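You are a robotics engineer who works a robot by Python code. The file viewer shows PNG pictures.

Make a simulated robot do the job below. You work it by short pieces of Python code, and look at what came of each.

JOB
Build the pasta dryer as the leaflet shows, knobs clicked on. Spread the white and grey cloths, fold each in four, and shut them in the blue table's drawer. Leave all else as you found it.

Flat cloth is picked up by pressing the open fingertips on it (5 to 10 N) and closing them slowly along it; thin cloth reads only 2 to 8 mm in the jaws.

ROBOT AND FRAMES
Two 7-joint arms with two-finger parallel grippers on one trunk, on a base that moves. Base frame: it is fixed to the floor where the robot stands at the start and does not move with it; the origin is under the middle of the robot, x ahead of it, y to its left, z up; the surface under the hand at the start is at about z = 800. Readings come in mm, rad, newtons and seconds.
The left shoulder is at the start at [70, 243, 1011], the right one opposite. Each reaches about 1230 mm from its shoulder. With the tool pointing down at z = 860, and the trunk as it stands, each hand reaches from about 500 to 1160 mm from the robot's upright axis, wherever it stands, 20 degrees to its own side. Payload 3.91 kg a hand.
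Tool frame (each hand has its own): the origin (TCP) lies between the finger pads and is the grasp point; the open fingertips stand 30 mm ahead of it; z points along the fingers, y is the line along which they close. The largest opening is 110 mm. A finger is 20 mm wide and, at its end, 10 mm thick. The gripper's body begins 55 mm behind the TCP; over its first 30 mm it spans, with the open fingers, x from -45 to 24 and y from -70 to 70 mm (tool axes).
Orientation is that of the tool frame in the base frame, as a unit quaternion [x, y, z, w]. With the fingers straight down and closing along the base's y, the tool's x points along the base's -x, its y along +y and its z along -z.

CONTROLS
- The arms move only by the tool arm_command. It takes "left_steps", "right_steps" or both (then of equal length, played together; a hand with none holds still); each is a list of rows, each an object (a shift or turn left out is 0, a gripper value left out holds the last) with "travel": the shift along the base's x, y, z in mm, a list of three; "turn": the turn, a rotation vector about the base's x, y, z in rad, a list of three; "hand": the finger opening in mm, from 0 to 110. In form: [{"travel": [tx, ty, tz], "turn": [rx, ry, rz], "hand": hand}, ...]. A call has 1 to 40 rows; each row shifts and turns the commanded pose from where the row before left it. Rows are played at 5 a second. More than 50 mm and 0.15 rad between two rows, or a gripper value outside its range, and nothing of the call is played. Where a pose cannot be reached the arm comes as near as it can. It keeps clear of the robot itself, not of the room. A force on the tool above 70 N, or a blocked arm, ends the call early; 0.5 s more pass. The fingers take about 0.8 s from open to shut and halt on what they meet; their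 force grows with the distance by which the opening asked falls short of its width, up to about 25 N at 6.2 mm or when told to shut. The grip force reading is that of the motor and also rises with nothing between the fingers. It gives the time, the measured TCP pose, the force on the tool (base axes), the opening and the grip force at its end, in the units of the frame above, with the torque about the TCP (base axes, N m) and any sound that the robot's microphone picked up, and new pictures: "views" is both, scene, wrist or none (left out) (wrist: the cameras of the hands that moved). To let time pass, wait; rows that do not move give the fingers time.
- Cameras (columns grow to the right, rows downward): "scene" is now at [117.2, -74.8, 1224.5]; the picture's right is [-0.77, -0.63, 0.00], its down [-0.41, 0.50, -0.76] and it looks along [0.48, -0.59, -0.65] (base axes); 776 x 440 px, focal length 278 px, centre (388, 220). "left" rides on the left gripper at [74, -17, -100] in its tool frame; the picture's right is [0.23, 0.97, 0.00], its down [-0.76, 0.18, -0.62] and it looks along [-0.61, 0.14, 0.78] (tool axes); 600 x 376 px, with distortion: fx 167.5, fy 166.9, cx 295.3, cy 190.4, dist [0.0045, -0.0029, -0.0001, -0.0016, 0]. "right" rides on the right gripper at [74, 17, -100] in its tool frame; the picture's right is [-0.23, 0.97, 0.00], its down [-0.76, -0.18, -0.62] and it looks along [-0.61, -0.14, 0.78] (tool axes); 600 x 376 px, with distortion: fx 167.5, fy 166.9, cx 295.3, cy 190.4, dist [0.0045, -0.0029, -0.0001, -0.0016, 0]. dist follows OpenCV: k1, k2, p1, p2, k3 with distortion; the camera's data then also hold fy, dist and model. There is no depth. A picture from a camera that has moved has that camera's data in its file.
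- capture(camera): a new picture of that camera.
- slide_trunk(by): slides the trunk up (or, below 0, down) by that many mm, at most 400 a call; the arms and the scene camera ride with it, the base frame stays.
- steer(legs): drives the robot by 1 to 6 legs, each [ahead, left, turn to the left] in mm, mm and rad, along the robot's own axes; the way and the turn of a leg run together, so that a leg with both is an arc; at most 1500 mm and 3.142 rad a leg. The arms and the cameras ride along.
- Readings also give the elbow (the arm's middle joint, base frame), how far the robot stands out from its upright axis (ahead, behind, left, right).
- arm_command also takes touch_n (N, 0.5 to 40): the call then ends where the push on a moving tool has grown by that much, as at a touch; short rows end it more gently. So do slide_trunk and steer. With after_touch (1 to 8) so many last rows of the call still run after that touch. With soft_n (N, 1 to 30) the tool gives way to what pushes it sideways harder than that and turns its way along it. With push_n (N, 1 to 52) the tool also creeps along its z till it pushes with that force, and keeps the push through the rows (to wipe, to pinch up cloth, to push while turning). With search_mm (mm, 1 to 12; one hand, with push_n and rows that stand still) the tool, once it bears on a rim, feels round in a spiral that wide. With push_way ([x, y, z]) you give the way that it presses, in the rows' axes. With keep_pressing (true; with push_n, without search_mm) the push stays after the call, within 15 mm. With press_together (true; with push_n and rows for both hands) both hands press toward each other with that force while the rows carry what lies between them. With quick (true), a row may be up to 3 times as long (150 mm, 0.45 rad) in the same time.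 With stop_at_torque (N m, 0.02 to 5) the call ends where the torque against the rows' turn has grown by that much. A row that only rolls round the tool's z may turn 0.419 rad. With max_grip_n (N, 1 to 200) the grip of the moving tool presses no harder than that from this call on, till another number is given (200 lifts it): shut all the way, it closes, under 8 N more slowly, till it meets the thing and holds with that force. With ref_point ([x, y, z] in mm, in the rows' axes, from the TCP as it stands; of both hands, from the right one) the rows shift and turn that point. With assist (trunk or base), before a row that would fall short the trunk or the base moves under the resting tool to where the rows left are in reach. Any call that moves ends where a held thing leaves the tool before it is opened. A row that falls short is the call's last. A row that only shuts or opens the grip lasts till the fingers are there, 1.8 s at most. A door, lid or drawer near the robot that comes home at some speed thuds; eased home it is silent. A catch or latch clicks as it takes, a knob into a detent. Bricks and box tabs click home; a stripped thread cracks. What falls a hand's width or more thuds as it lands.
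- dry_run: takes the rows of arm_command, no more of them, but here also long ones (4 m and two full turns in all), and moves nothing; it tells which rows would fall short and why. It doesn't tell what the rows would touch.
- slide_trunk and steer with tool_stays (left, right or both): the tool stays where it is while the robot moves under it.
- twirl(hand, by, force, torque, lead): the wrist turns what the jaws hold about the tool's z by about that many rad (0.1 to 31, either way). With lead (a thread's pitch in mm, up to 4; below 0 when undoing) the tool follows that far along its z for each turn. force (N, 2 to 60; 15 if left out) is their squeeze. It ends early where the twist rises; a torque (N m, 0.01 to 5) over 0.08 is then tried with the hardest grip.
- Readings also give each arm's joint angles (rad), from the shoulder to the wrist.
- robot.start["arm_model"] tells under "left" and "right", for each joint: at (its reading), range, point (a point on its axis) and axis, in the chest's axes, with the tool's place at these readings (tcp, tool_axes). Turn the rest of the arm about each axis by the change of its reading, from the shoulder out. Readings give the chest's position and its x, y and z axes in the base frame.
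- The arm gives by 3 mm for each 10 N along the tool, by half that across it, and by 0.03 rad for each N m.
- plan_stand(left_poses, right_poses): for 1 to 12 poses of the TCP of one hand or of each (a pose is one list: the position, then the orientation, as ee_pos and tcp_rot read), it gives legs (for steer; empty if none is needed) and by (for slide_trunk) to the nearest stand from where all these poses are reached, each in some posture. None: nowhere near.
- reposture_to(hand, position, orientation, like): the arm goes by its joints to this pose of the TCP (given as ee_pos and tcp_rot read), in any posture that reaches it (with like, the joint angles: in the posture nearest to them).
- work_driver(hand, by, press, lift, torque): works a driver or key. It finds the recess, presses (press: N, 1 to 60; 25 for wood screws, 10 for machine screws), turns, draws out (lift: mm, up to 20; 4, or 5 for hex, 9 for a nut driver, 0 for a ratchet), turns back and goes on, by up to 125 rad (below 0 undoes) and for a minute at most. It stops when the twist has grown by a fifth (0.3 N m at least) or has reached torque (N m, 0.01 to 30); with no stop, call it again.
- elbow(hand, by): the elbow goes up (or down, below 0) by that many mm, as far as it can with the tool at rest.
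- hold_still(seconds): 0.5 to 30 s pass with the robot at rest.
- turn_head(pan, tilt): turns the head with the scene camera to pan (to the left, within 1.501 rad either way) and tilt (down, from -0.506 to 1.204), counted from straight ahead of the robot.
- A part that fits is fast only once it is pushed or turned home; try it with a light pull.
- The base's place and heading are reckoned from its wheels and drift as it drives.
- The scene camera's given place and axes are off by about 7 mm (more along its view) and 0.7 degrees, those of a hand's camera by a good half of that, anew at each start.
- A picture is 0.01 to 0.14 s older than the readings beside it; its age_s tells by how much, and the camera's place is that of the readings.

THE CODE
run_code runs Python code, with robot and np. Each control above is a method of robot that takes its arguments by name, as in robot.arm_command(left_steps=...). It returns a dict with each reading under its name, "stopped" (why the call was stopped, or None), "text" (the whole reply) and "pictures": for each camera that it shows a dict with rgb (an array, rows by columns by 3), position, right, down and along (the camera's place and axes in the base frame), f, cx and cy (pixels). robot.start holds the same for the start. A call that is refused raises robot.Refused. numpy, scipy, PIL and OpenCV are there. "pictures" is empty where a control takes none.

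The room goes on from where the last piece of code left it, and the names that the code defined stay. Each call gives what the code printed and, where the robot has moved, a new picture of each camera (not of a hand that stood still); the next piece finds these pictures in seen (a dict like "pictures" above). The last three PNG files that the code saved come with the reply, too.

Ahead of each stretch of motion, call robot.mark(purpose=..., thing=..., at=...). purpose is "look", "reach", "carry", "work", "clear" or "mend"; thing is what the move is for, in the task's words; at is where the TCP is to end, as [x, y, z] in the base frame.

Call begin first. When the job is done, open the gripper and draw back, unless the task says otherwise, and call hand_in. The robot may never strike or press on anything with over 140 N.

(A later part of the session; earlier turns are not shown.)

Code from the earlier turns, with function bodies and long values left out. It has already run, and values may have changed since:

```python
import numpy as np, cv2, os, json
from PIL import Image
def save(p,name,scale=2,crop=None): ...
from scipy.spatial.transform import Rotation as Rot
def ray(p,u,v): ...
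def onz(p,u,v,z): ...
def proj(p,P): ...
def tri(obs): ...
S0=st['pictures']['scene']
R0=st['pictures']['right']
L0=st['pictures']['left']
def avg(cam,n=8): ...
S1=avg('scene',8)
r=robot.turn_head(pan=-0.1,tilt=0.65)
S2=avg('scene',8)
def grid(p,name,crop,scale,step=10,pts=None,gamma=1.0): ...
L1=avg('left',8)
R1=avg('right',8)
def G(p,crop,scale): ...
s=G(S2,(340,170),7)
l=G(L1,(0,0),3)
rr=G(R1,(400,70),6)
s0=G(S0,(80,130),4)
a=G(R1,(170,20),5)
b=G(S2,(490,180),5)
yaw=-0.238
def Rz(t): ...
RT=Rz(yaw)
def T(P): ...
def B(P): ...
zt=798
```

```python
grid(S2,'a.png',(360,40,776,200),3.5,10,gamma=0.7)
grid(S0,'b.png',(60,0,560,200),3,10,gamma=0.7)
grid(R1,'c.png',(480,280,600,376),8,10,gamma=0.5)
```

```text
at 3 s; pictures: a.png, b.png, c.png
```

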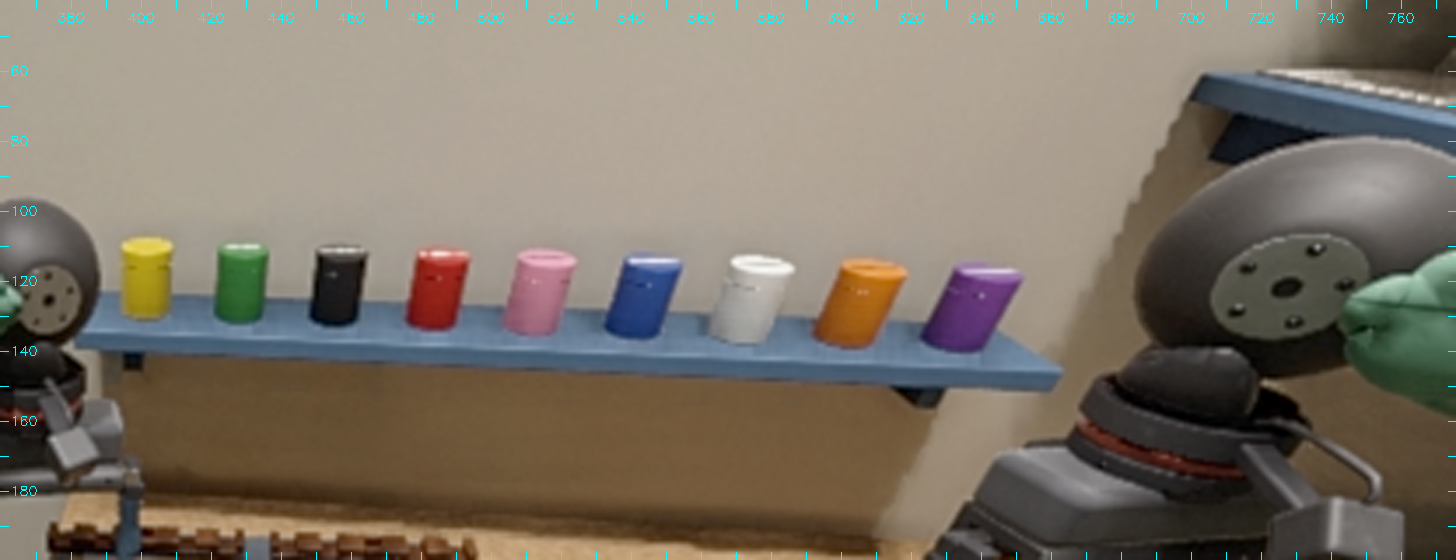

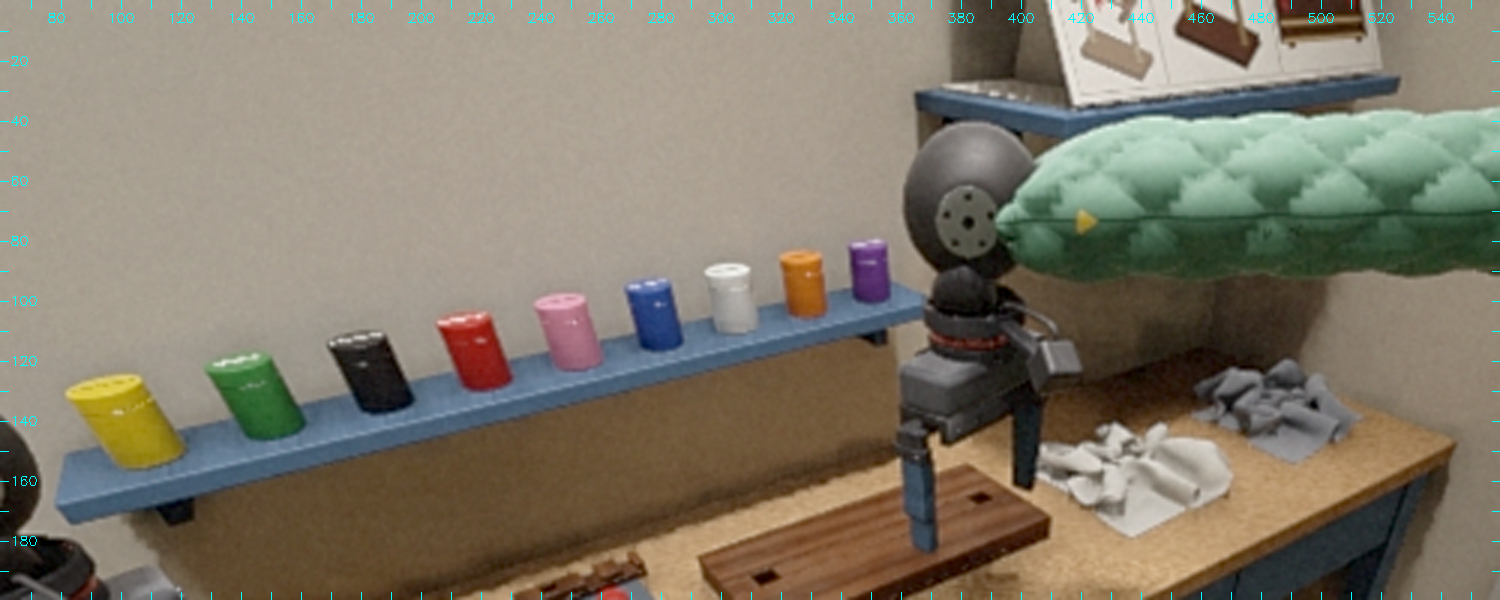

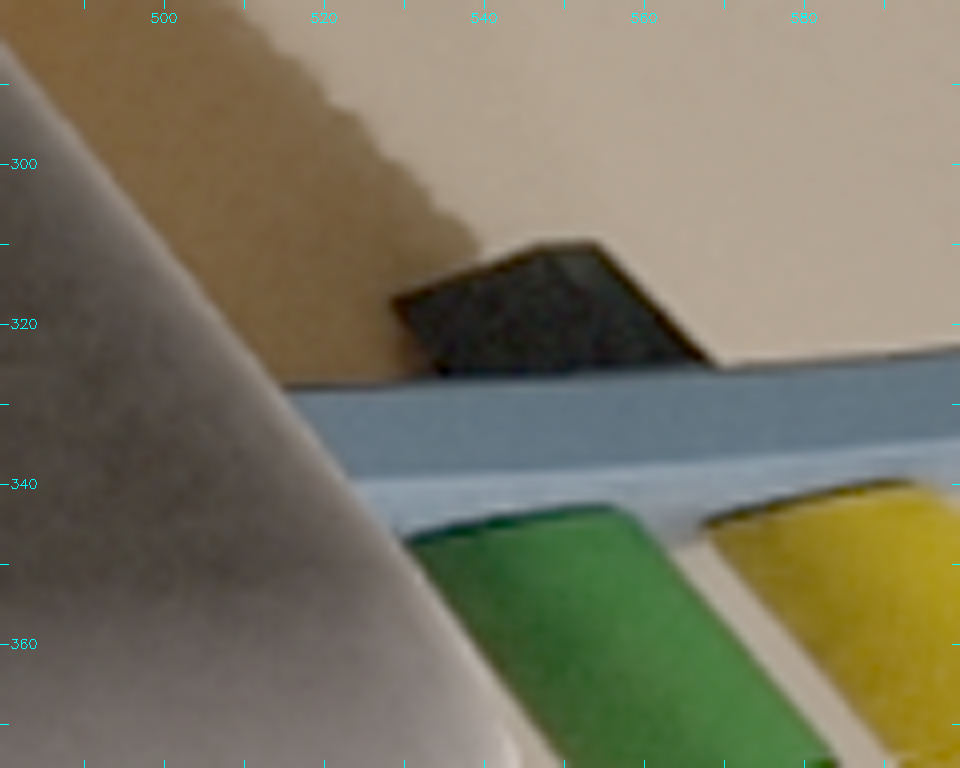

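```python
a=G(S2,(360,40),3.5);b=G(S0,(60,0),3);c=G(R1,(480,280),8)
def lineXZ(obs):
    # line parallel to table Y'; solve X',Z
    A=[];bb=[]
    for q in obs:
        o,d=ray(*q);o=T(o);d=T(d)
        n=np.array([-d[2],d[0]]);n/=np.linalg.norm(n);A.append(n);bb.append(n@o[[0,2]])
    return np.linalg.lstsq(np.array(A),np.array(bb),rcond=None)[0]
print('shelf front top',lineXZ([a(76,334),a(1061,368),c(400,479),c(950,441)]))
print('shelf front bot',lineXZ([a(76,349),a(1052,390),c(300,388),c(950,350)]))
def onX(p,u,v,x):
    o,d=ray(p,u,v);o=T(o);d=T(d);return o+d*(x-o[0])/d[0]
def onY(p,u,v,y):
    o,d=ray(p,u,v);o=T(o);d=T(d);return o+d*(y-o[1])/d[1]
for x in (830,850):
  print(x,onX(*a(76,334),x),onX(*a(1061,368),x),onX(*b(57,503),x), onX(*a(146,240),x+45))
for x in (905,920,935):
  print('leaf shelf back-left',x,onX(*a(1203,74),x),onX(*b(915,92),x), 'jar shelf back',onX(*a(1000,326),x),onX(*b(63,452),x))
k=G(S1,(290,145),10)
print(T(tri([b(1068,112),k(410,1015)])[0]),T(tri([b(1399,76),k(1285,843)])[0]))
for y in (-600,-630,-660):
    print(y,onY(*b(915,92),y),onY(*b(1068,112),y),onY(*b(1068,137),y))
print('tFR',T(onz(*b(1455,442),798)),'tBR',T(onz(*b(1210,349),798)))
```

```text
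shelf front top [823.  977.7]
shelf front bot [824.6 964.2]
830 [830.  135.  970.6] [ 830.  -507.7  979.7] [830.  134.3 968.2] [ 875.    90.1 1025.2]
850 [850.  138.3 963. ] [ 850.  -523.3  972.4] [850.  139.5 960.9] [ 895.    92.  1019.6]
leaf shelf back-left 905 [ 905.  -543.7 1136. ] [ 905.  -549.  1128.8] jar shelf back [ 905.  -512.   980.1] [905.  133.5 971.9]
leaf shelf back-left 920 [ 920.  -554.9 1134.1] [ 920.  -558.7 1126.9] jar shelf back [ 920.  -522.6  975.2] [920. 137. 967.]
leaf shelf back-left 935 [ 935.  -566.2 1132.3] [ 935.  -568.5 1125. ] jar shelf back [ 935.  -533.3  970.2] [935.  140.4 962.2]
[ 702.1 -560.1 1131.6] [  695.9 -1000.9  1132.2]
-600 [ 983.3 -600.  1119.1] [ 750.7 -600.  1124.9] [ 748.9 -600.  1107.3]
-630 [1029.4 -630.  1113.4] [ 784.2 -630.  1119.6] [ 782.3 -630.  1100.9]
-660 [1075.4 -660.  1107.7] [ 817.7 -660.  1114.2] [ 815.7 -660.  1094.6]
tFR [  519.7 -1020.1   798. ] tBR [  889.6 -1021.    798. ]
at 3 s; pictures: none, as the robot has not moved
```

```python
last=r
def pose(r,h): return np.array(r[h+'_ee_pos'],float),Rot.from_quat(r[h+'_tcp_rot']).as_matrix()
cur=robot.capture(camera='left')
print(cur.keys())
def fingerpts(r,h,w):
    p,R=pose(r,h)
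    return np.array([p+R@np.array([x,s*(w/2+t),z]) for s in(-1,1) for x in(-10,10) for t,z in((0,30),(10,30),(0,0))])
grid(L1,'a.png',(140,120,420,230),5,10,pts=proj(L1,fingerpts(r,'left',110)),gamma=0.5)
grid(R1,'b.png',(160,120,440,230),5,10,pts=proj(R1,fingerpts(r,'right',110)),gamma=0.5)
grid(S2,'c.png',(320,90,420,220),8,10,pts=proj(S2,fingerpts(r,'left',110)),gamma=0.5)
```

```text
dict_keys(['stopped', 'text', 'taken', 'pictures'])
at 3 s; pictures: a.png, b.png, c.png
```

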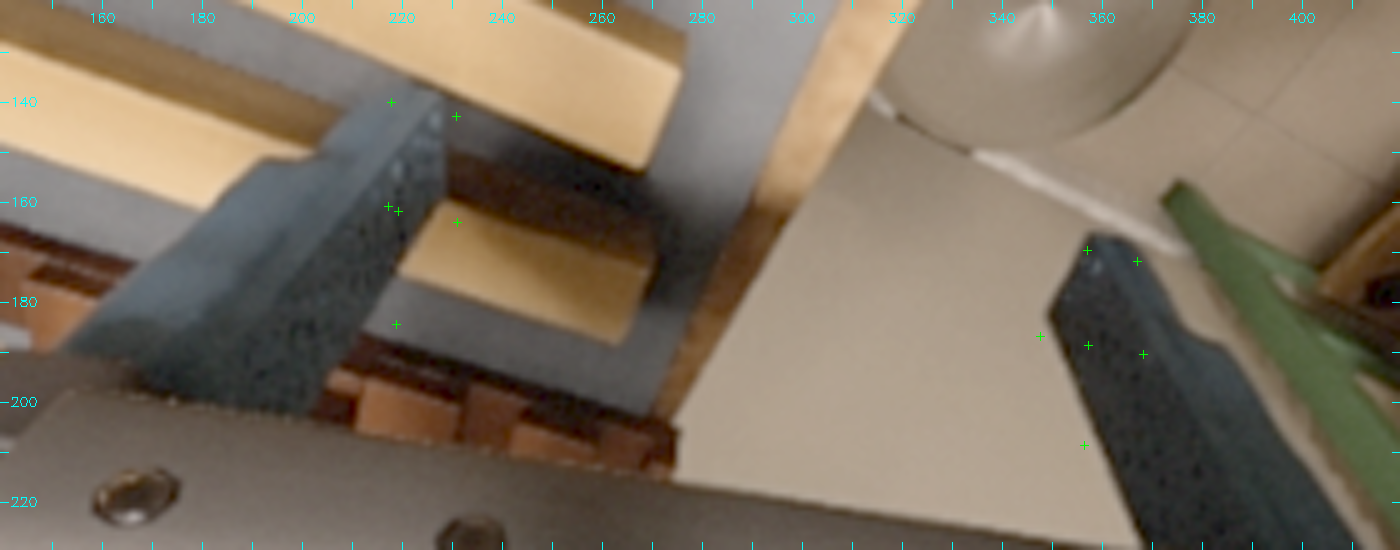

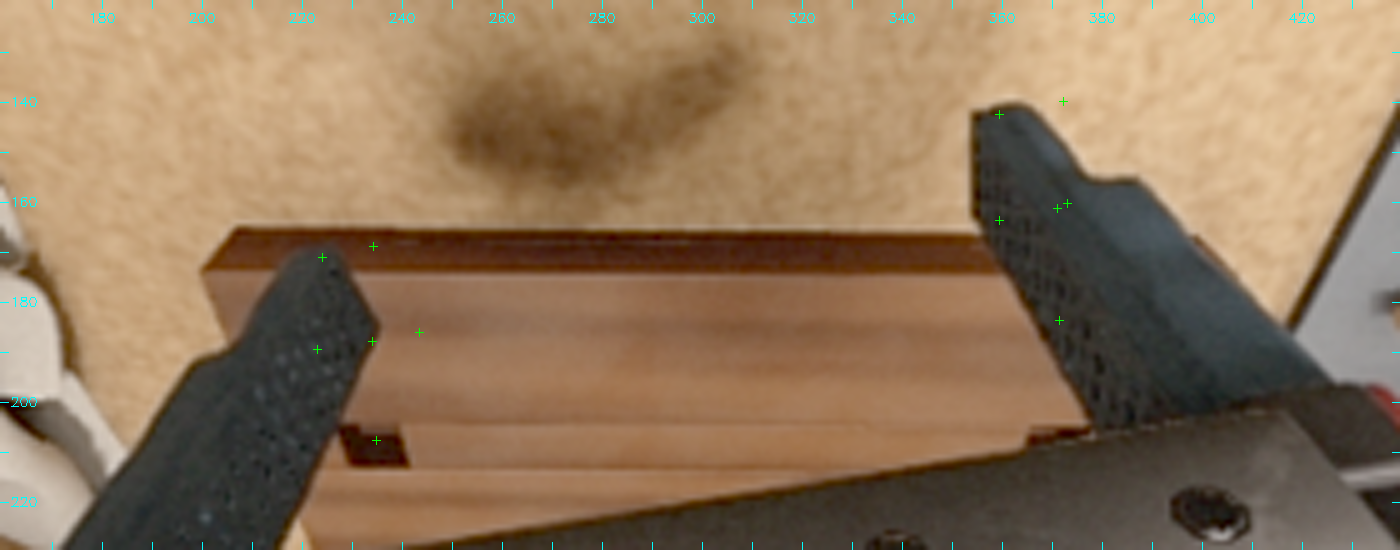

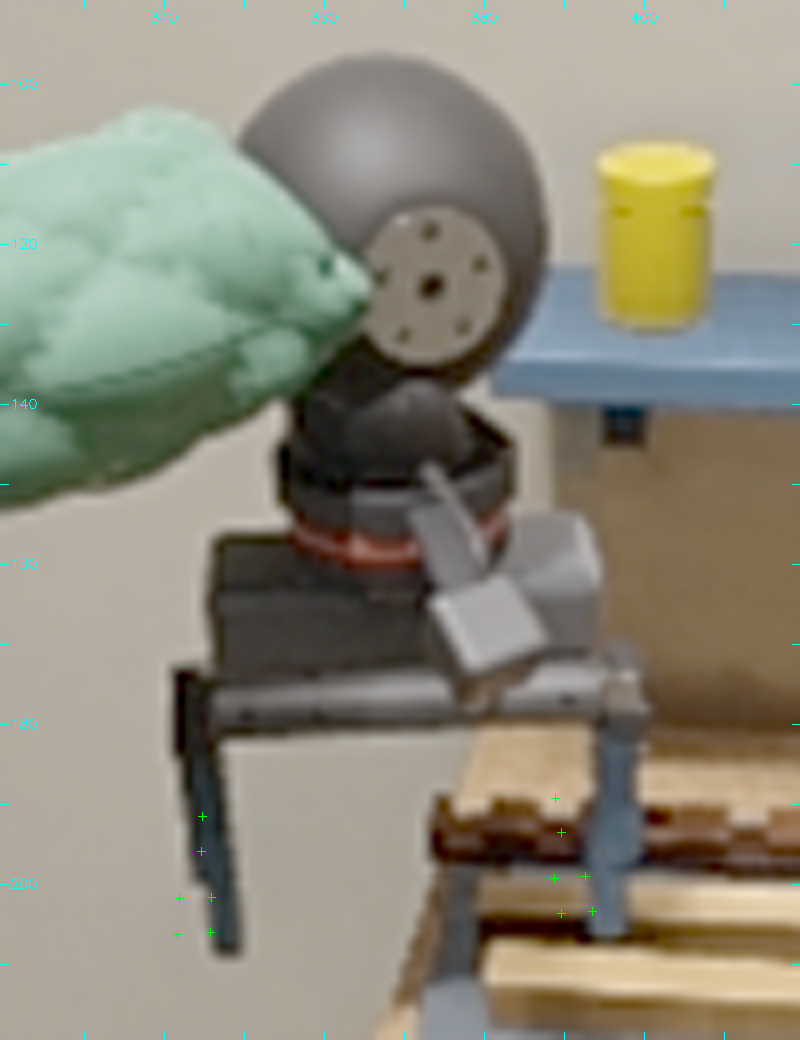

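```python
from scipy.optimize import least_squares
for p,n in((S0,'scene'),(S1,'scene'),(S2,'scene'),(L0,'left'),(L1,'left'),(R0,'right'),(R1,'right')): p['cam']=n
CAL={'scene':np.zeros(6),'left':np.zeros(6),'right':np.zeros(6)}
def corr(p,cal=None):
    d=(cal or CAL)[p['cam']]
    Rm=np.stack([p['right'],p['down'],p['along']],1).astype(float)
    U,_,Vt=np.linalg.svd(Rm);Rm=U@Vt
    q=dict(p);q['position']=np.array(p['position'])+Rm@d[:3]
    R2=Rm@Rot.from_rotvec(d[3:]).as_matrix()
    q['right'],q['down'],q['along']=R2[:,0],R2[:,1],R2[:,2]
    return q
OBS={}   # name -> list of (p,u,v)
FING=[]  # (p,u,v,pos,R,sx,sy,w,outer)
s=G(S2,(340,170),7);l=G(L1,(0,0),3);rr=G(R1,(400,70),6);s0=G(S0,(80,130),4)
a=G(R1,(170,20),5);b=G(S2,(490,180),5)
OBS.update(p1_nt=[l(829,397),rr(1141,799),s(288,302),s0(250,527)],p1_ft=[l(808,461),rr(1085,848),s(291,267),s0(235,504)],p1_nb=[l(831,379),rr(1062,759)],
 p1sh=[s(843,330),rr(468,803)],p1shf=[s(838,300),rr(430,854)],rod4R=[s(1104,433),rr(245,684),s0(831,354)],rod4L=[s(266,392),l(903,203),s0(256,598)],
 rod1R=[s(1168,637),rr(484,311),s0(901,441)],matFR=[s(1238,735),rr(397,167),s0(960,467)],
 baseFRtop=[a(151,772),b(930,353),s0(1321,173)],baseFRbot=[a(187,727),b(899,391),s0(1319,196)],
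 holeR=[a(325,945),b(751,243),s0(1227,143)],hL=[a(612,143),b(641,757)],hR=[a(241,137),b(935,792)])
fl=G(L1,(140,120),5);fr=G(R1,(160,120),5);fs=G(S2,(320,90),8)
pl,Rl=pose(last,'left');pr,Rr=pose(last,'right')
for q,sx,sy in((fl(442,94),1,-1),(fl(444,201),-1,-1),(fl(1090,233),1,1),(fl(1048,315),-1,1)): FING.append((*q,pl,Rl,sx,sy,110,0))
for q,sx,sy in((fr(335,247),1,-1),(fr(380,327),-1,-1),(fr(972,113),1,1),(fr(973,216),-1,1)): FING.append((*q,pr,Rr,sx,sy,110,0))
FING.append((*fs(228,955),pl,Rl,1,1,110,0.5));FING.append((*fs(609,937),pl,Rl,1,-1,110,0.5))
FING.append((*b(625,311),pr,Rr,1,1,110,1.0));FING.append((*b(888,257),pr,Rr,-1,-1,110,0));FING.append((*b(928,287),pr,Rr,1,-1,110,0))
PTS={}
def BA(verbose=True):
    names=list(OBS)
    X0=[tri([(corr(p),u,v) for p,u,v in OBS[n]])[0] for n in names]
    x0=np.concatenate([CAL['scene'],CAL['left'],CAL['right'],[0,0,0]]+X0)
    def res(x,show=False):
        cal={'scene':x[0:6],'left':x[6:12],'right':x[12:18]};g=x[18:21];out=[];cache={}
        def C(p):
            if id(p) not in cache: cache[id(p)]=corr(p,cal)
            return cache[id(p)]
        for k,(st_,sr) in dict(scene=(5,0.008),left=(3,0.005),right=(3,0.005)).items():
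            out+=list(cal[k][:3]/st_)+list(cal[k][3:]/sr)
        out+=list(g/np.array([0.7,0.7,1.0]))
        for i,n in enumerate(names):
            X=x[21+3*i:24+3*i];es=[]
            for p,u,v in OBS[n]:
                e=proj(C(p),X)-[u,v];out+=list(e/0.6);es.append(np.round(e,1))
            if show: print(n,T(X),*es)
        for p,u,v,pos,R,sx,sy,w,o in FING:
            X=pos+R@np.array([sx*(10+g[0]),sy*(w/2+g[1]+o*8),30+g[2]]);e=proj(C(p),X)-[u,v];out+=list(e/0.6)
            if show: print('f',p['cam'],np.round(e,1),end='; ')
        return np.array(out)
    sol=least_squares(res,x0,loss='soft_l1',f_scale=2,x_scale='jac');x=sol.x
    CAL.update(scene=x[0:6],left=x[6:12],right=x[12:18])
    for i,n in enumerate(names): PTS[n]=T(x[21+3*i:24+3*i])
    if verbose: res(x,True);print()
    for k in CAL: print(k,CAL[k][:3],np.degrees(CAL[k][3:]).round(2).tolist())
    print('g',x[18:21])
BA()
```

```text
p1_nt [708.8 130.6 824.1] [-0.6 -0. ] [-0.  -0.4] [ 0.1 -0.2] [-1.2  0.6]
p1_ft [728.5 132.7 825.7] [0.1 0. ] [0.1 0.2] [ 0.1 -0.2] [0.3 0.3]
p1_nb [709.7 130.5 806.5] [-0.  0.] [ 0.  -0.1]
p1sh [714.  -66.5 823.2] [0.1 0.9] [0.1 0.5]
p1shf [732.7 -65.6 824.2] [0.  0.4] [0.  0.3]
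rod4R [ 675.1 -149.4  819.1] [-0.1  0.4] [-0.  -0.1] [-0.1 -0.5]
rod4L [661.  129.6 820.1] [ 0.3 -0.1] [0.3 0.1] [ 0.4 -0.2]
rod1R [ 582.2 -152.4  818.8] [-0.4  0. ] [-0.1 -0.3] [-0.  -0.6]
matFR [ 559.7 -172.5  803.6] [0.2 0.3] [-0.  0.] [-0.4 -0.1]
baseFRtop [ 661.4 -512.9  818.3] [0.1 0. ] [-0.1  0.4] [ 0.2 -0.6]
baseFRbot [ 656.3 -507.7  801.1] [0.1 0.1] [ 0.1 -0. ] [0.2 0.1]
holeR [ 726.5 -475.   823.8] [-0. -0.] [ 0.1 -0.2] [-0.1  0.3]
hL [ 516.  -379.   717.5] [0.3 0.2] [0.3 0.3]
hR [ 516.  -482.6  718.1] [-0.3 -0.1] [-0.3 -0.1]
f left [0.1 0.2]; f left [ 0.1 -0.4]; f left [ 0.2 -0.1]; f left [-0.3  0.3]; f right [-0.  -0.2]; f right [0.3 0.3]; f right [-0.   0.1]; f right [-0.1 -0.4]; f scene [0.5 0. ]; f scene [ 0.  -0.5]; f scene [-0.4 -0.3]; f scene [-0.6 -0.5]; f scene [0.6 0.1]; 
scene [-2.2 -3.2 -6.3] [0.26, -0.68, 0.14]
left [0.6 3.1 2.1] [-0.08, -0.03, 0.18]
right [ 4.7 -0.3  1.1] [-0.22, 0.43, -0.05]
g [-0.5  0.8  0.1]
at 3 s; pictures: none, as the robot has not moved
```

```python
def ortho(p,z,xr,yr,sc=3,gamma=0.7,step=20,pts=None,raw=False):
    q=corr(p)
    H=int((xr[1]-xr[0])*sc);W=int((yr[1]-yr[0])*sc)
    xs=xr[1]-(np.arange(H)+0.5)/sc;ys=yr[1]-(np.arange(W)+0.5)/sc
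    XX,YY=np.meshgrid(xs,ys,indexing='ij')
    P=B(np.stack([XX.ravel(),YY.ravel(),np.full(XX.size,z)],1))-q['position']
    c=np.stack([P@q['right'],P@q['down'],P@q['along']],1)
    zz=np.where(c[:,2]>1,c[:,2],np.nan);x=c[:,0]/zz;y=c[:,1]/zz
    if 'dist' in q:
        k1,k2,p1,p2,k3=q['dist'];r2=x*x+y*y;f=1+k1*r2+k2*r2*r2
        f=np.where(r2<7,f,np.nan)
        x,y=x*f+2*p1*x*y+p2*(r2+2*x*x),y*f+p1*(r2+2*y*y)+2*p2*x*y
    u=np.nan_to_num(q['cx']+q['f']*x,nan=-99).reshape(H,W).astype(np.float32);v=np.nan_to_num(q['cy']+q.get('fy',q['f'])*y,nan=-99).reshape(H,W).astype(np.float32)
    im=cv2.remap(p['rgb'],u,v,cv2.INTER_CUBIC)
    im=(255*(im/255.)**gamma).astype(np.uint8)
    if raw: return im
    for X in range(int(np.ceil(xr[0]/step))*step,int(xr[1]),step):
        r_=int((xr[1]-X)*sc);cv2.putText(im,str(X),(2,r_+4),cv2.FONT_HERSHEY_SIMPLEX,0.42,(0,255,255),1)
        for Y in range(int(np.ceil(yr[0]/step))*step,int(yr[1]),step):
            cv2.circle(im,(int((yr[1]-Y)*sc),r_),1,(0,255,255),-1)
    for Y in range(int(np.ceil(yr[0]/step))*step,int(yr[1]),step):
        cv2.putText(im,str(Y),(int((yr[1]-Y)*sc)-14,12),cv2.FONT_HERSHEY_SIMPLEX,0.42,(0,255,255),1)
    if pts is not None:
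        for P in np.atleast_2d(pts):
            cv2.drawMarker(im,(int((yr[1]-P[1])*sc),int((xr[1]-P[0])*sc)),(0,255,0),cv2.MARKER_CROSS,11,1)
    return im
def sv(name,*ims,axis=0): Image.fromarray(np.concatenate(ims,axis)).save(name)
sv('a.png',ortho(S2,824,(540,870),(-200,170),3))
sv('b.png',ortho(L1,824,(690,870),(-140,170),4),ortho(R1,824,(690,870),(-140,170),4))
sv('c.png',ortho(S2,820.5,(640,810),(-530,-190),3),ortho(R1,820.5,(640,810),(-530,-190),3))
```

```text
at 3 s; pictures: a.png, b.png, c.png
```

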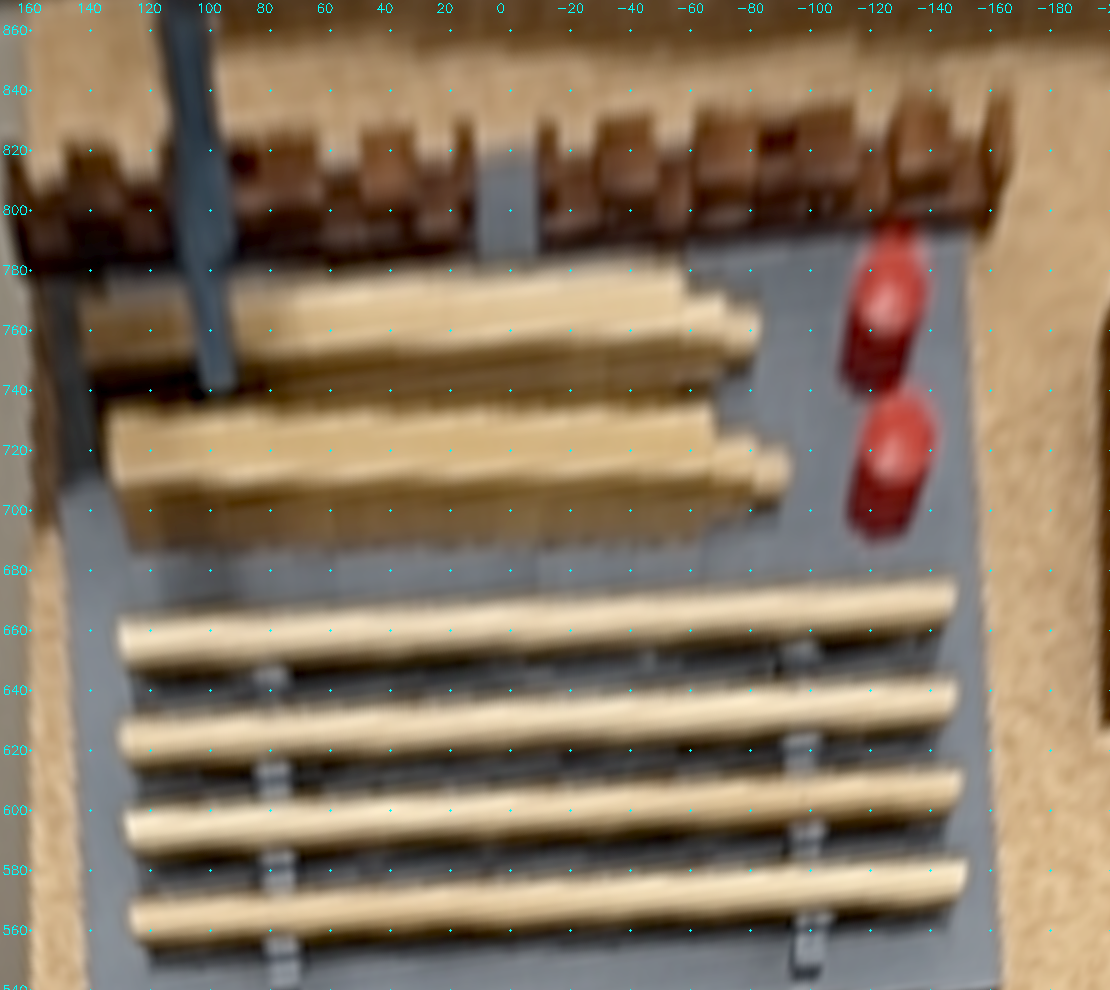

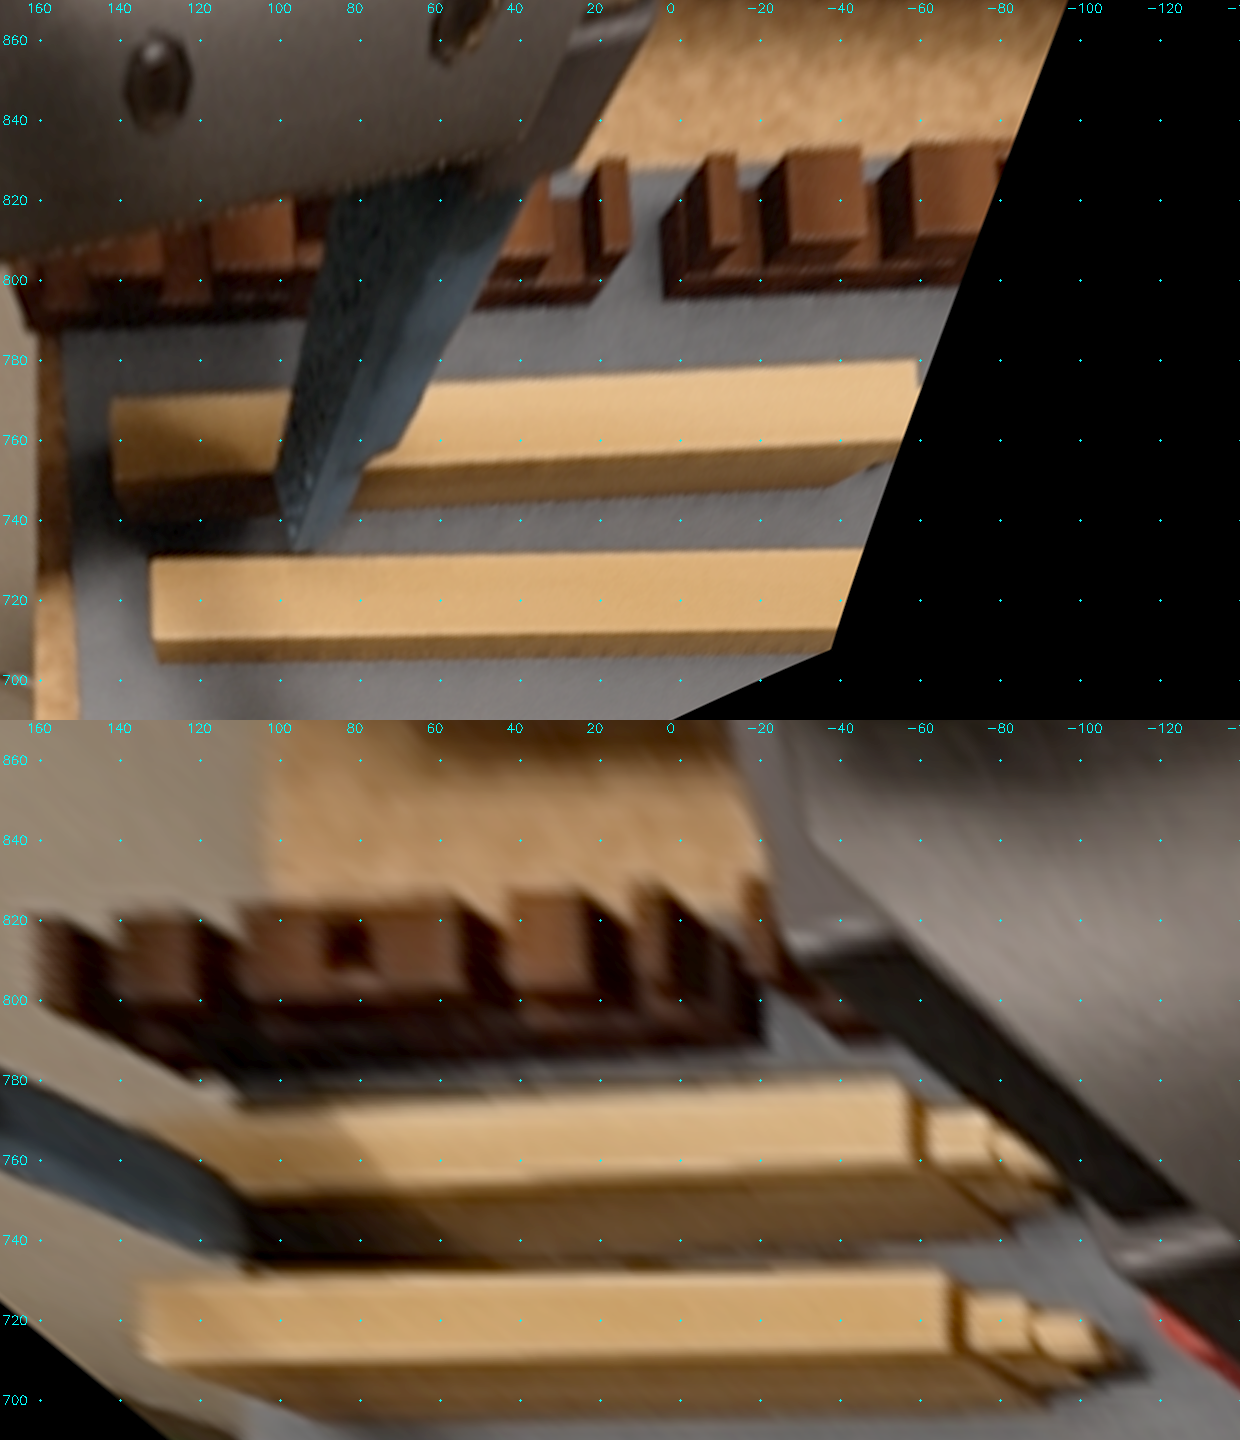

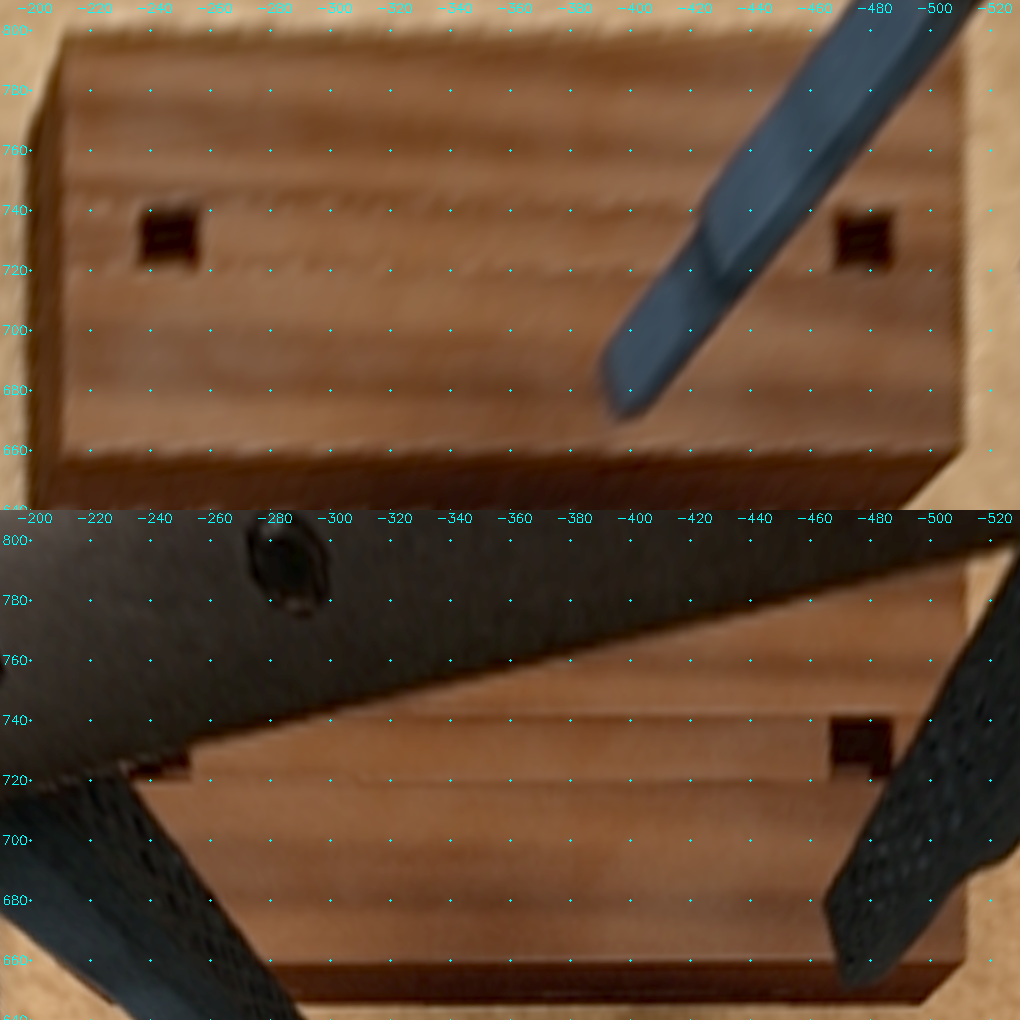

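```python
from scipy.spatial.transform import Slerp
from scipy.ndimage import gaussian_filter1d
def Rx(t): return Rot.from_rotvec([t,0,0]).as_matrix()
def Ry(t): return Rot.from_rotvec([0,t,0]).as_matrix()
D0=np.array([[-1,0,0],[0,1,0],[0,0,-1.]])   # tool down, camera toward robot, closing along Y'
ST={'r':last}
TO=np.zeros(3)  # table-frame offset (kept for later drives)
def tp(h,r=None):
    p,R=pose(r or ST['r'],h); return T(p),RT.T@R
def rows_for(h,wps,v=40,w=0.13,smooth=1.0,ease=True,start=None,n=None,hand0=None):
    p0,R0_=start if start is not None else tp(h)
    g0=hand0 if hand0 is not None else ST['r'][h+'_grip_width']
    P=[p0];Rs=[R0_];Gs=[g0];anyg=False
    for wp in wps:
        P.append(np.array(wp[0],float));Rs.append(wp[1] if len(wp)>1 and wp[1] is not None else Rs[-1])
        if len(wp)>2 and wp[2] is not None: Gs.append(wp[2]);anyg=True
        else: Gs.append(Gs[-1])
    P=np.array(P);Rr_=Rot.from_matrix(np.array(Rs))
    seg=[max(np.linalg.norm(P[i+1]-P[i])/v,(Rr_[i+1]*Rr_[i].inv()).magnitude()/w,1e-3) for i in range(len(P)-1)]
    S=np.concatenate([[0],np.cumsum(seg)]);L=S[-1]
    M=400;ss=np.linspace(0,L,M)
    Pd=np.stack([np.interp(ss,S,P[:,k]) for k in range(3)],1)
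    Q=Slerp(S,Rr_)(np.clip(ss,0,L)).as_quat()
    for i in range(1,M):
        if Q[i]@Q[i-1]<0: Q[i]*=-1
    if smooth>0 and len(wps)>1:
        sg=min(smooth*0.6/L*M,M/8)
        def sm(A):
            E=np.concatenate([2*A[0]-A[:0:-1],A,2*A[-1]-A[-2::-1]]);return gaussian_filter1d(E,sg,axis=0)[M-1:2*M-1]
        Pd=sm(Pd);Q=sm(Q)
    if n is None: n=max(1,int(np.ceil(L+(1.0 if ease and L>1 else 0))))
    wt=np.ones(n)
    if ease and n>=3: wt[0]=0.55;wt[-1]=0.45
    t=np.concatenate([[0],np.cumsum(wt)])/wt.sum()*L
    Pi=np.stack([np.interp(t,ss,Pd[:,k]) for k in range(3)],1)
    Ri=Rot.from_quat(np.stack([np.interp(t,ss,Q[:,k]) for k in range(4)],1))
    Gi=np.interp(t,S,Gs)
    rows=[]
    for i in range(n):
        row={'travel':[float(x) for x in RT@(Pi[i+1]-Pi[i])],'turn':[float(x) for x in RT@(Ri[i+1]*Ri[i].inv()).as_rotvec()]}
        if anyg and abs(Gi[i+1]-Gi[i])>1e-6: row['hand']=float(np.clip(Gi[i+1],0,110))
        rows.append(row)
    return rows
def rep(r,hs=('left','right')):
    for h in hs:
        p,R=tp(h,r)
        print(h,'T',p,'z',R[:,2].round(3).tolist(),'y',R[:,1].round(3).tolist(),'F',T(r[h+'_ft_force']),'Tq',T(r[h+'_wrist_torque']).round(2).tolist(),'w',r[h+'_grip_width'],'gf',r[h+'_finger_force'],'elb',T(r[h+'_elbow']).round(0),'q',np.round(r[h+'_joint angles'],2).tolist())
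    keys=('clock','left_','right_','trunk travel','robot x','stands out','chest ','head pan')
    extra=[l for l in r['text'].split('\n') if not l.startswith(keys)]
    print('t',r['clock'],'stopped',r['stopped'],extra)
def cmd(h,rows,**kw):
    r=robot.arm_command(**{h+'_steps':rows},**kw);ST['r']=r;rep(r,(h,));return r
def go(h,wps,v=40,w=0.13,smooth=1.0,ease=True,tail=0,**kw):
    rows=rows_for(h,wps,v,w,smooth,ease)+[{}]*tail
    return cmd(h,rows,**kw)
def go2(lw,rw,v=40,w=0.13,smooth=1.0,ease=True,tail=0,dry_=False,**kw):
    n=max(len(rows_for('left',lw,v,w,smooth,ease)),len(rows_for('right',rw,v,w,smooth,ease)))
    a=rows_for('left',lw,v,w,smooth,ease,n=n)+[{}]*tail;b=rows_for('right',rw,v,w,smooth,ease,n=n)+[{}]*tail
    if dry_: print(robot.dry_run(left_steps=a,right_steps=b)['text']);return
    r=robot.arm_command(left_steps=a,right_steps=b,**kw);ST['r']=r;rep(r);return r
def dry(h,wps,v=48,w=0.145,**kw):
    rows=rows_for(h,wps,v,w,**kw)
    if len(rows)>40: rows=rows_for(h,wps,v,w,n=40,**kw)
    d=robot.dry_run(**{h+'_steps':rows});print(len(rows),d['text'])
def mark(purpose,thing,at): robot.mark(purpose=purpose,thing=thing,at=[float(x) for x in B(at)])
def cap(cam,n=6):
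    q=avg(cam,n);q['cam']=cam;q['st']=ST['r'];return q
A=np.radians(30)
def Rpost(psi): return Rz(psi)@Rx(A)@Rz(-np.pi/2)@D0
print(Rpost(0).round(2).tolist())
# post 1
psi1=0.015;bot1=np.array([720.3,132,814.]);dir1=Rz(psi1)@np.array([0,-1,0.])
def postgrasp(bot,psi,dist=75):
    R=Rpost(psi);c=bot+Rz(psi)@np.array([0,-dist,0.]);return c-R[:,2]*26.5,R
g1,Rg1=postgrasp(bot1,psi1);print(g1)
Rup=Rx(-np.pi/2)@Rpost(0)
botTool=Rg1.T@(bot1-g1);print(botTool)
holeR=np.array([730.5,-477,820.5]);holeL=np.array([731,-245,820.5])
over=holeR+[0,0,15]-Rup@botTool;print(over)
dry('left',[(g1+[0,0,55],Rg1,36),(g1,Rg1),(g1+[0,0,90],Rg1),([730,-200,960],Rx(-0.9)@Rg1),(over+[0,0,20],Rup),(over-[0,0,35],Rup)])
rep(last)
```

```text
[[-0.0, 1.0, 0.0], [0.87, 0.0, 0.5], [0.5, 0.0, -0.87]]
[721.6  43.8 836.9]
[65. -0. 64.]
[ 730.5 -454.1  923.8]
30 every row is in reach
left T [723.1 155.1 864. ] z [-0.003, 0.003, -1.0] y [-0.236, 0.972, 0.004] F [ 0.  -0.1  0.1] Tq [0.01, -0.01, 0.0] w 110.0 gf 0.1 elb [447. 574. 992.] q [1.52, 0.46, -1.42, 1.78, 1.55, -1.71, 1.31]
right T [ 601.1 -380.2  926.2] z [-0.004, 0.001, -1.0] y [-0.234, 0.972, 0.002] F [-0.2 -0.   0.3] Tq [0.01, -0.03, 0.0] w 110.0 gf 0.1 elb [ 241. -736. 1126.] q [0.39, 1.79, -0.26, 2.27, -1.33, 1.54, -2.51]
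t 3.1 stopped None []
at 3 s; pictures: scene
```

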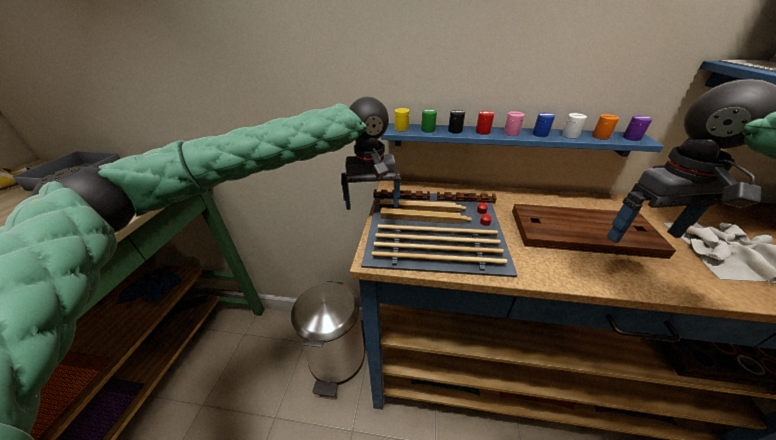

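```python
print('green leg',T(onz(corr(S2),260,314,0)),'top corner',onX(corr(S2),207,190,880))
mark('reach','first post',g1)
r=go('left',[([722,120,890],Rz(-0.5)@tp('left')[1],70),(g1+[0,0,45],Rg1,38)])
L2=cap('left')
sv('a.png',ortho(L2,824,(650,850),(-140,170),4,pts=[[720.3,132],[723.3,-67],g1]))
```

```text
green leg [878.3 807.9   0. ] top corner [880.  776.5 738.1]
left T [720.6  44.5 883.1] z [-0.012, 0.497, -0.867] y [1.0, 0.019, -0.003] F [ 0.3  0.2 -0.4] Tq [0.01, 0.01, 0.02] w 39.0 gf 0.1 elb [ 506.  389. 1185.] q [1.92, 0.09, -1.89, 1.64, 1.73, -1.77, -0.35]
t 7.5 stopped None ["left joints allow a turn about the tool's z of: [2.618, -3.491]"]
Traceback (most recent call last):
  File "code14", line 5, in <module>
    sv('a.png',ortho(L2,824,(650,850),(-140,170),4,pts=[[720.3,132],[723.3,-67],g1]))
               ~~~~~^^^^^^^^^^^^^^^^^^^^^^^^^^^^^^^^^^^^^^^^^^^^^^^^^^^^^^^^^^^^^^^^
  File "code12", line 24, in ortho
    for P in np.atleast_2d(pts):
             ~~~~~~~~~~~~~^^^^^
ValueError: setting an array element with a sequence. The requested array has an inhomogeneous shape after 1 dimensions. The detected shape was (3,) + inhomogeneous part.
at 7 s; pictures: scene, left
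```

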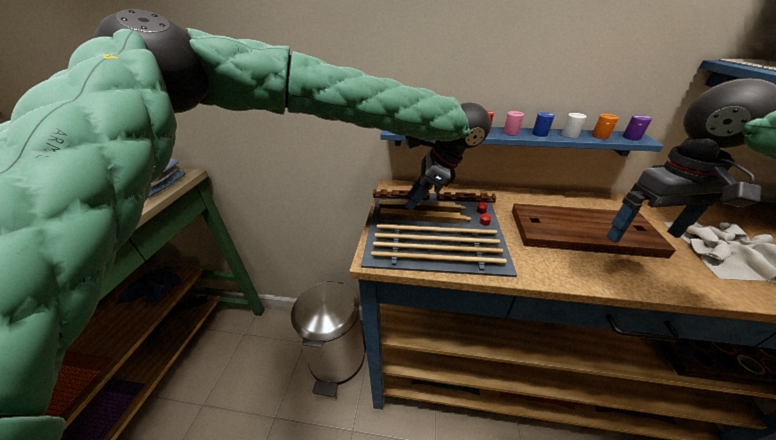

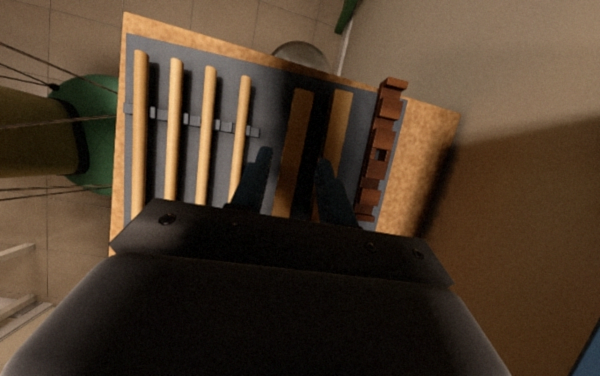

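```python
sv('a.png',ortho(L2,824,(530,870),(-20,180),4,gamma=0.55,pts=[[720.3,132],[723.3,-67],g1[:2]]))
grid(L2,'b.png',(200,60,440,240),6,10,gamma=0.5)
```

```text
at 7 s; pictures: a.png, b.png
```

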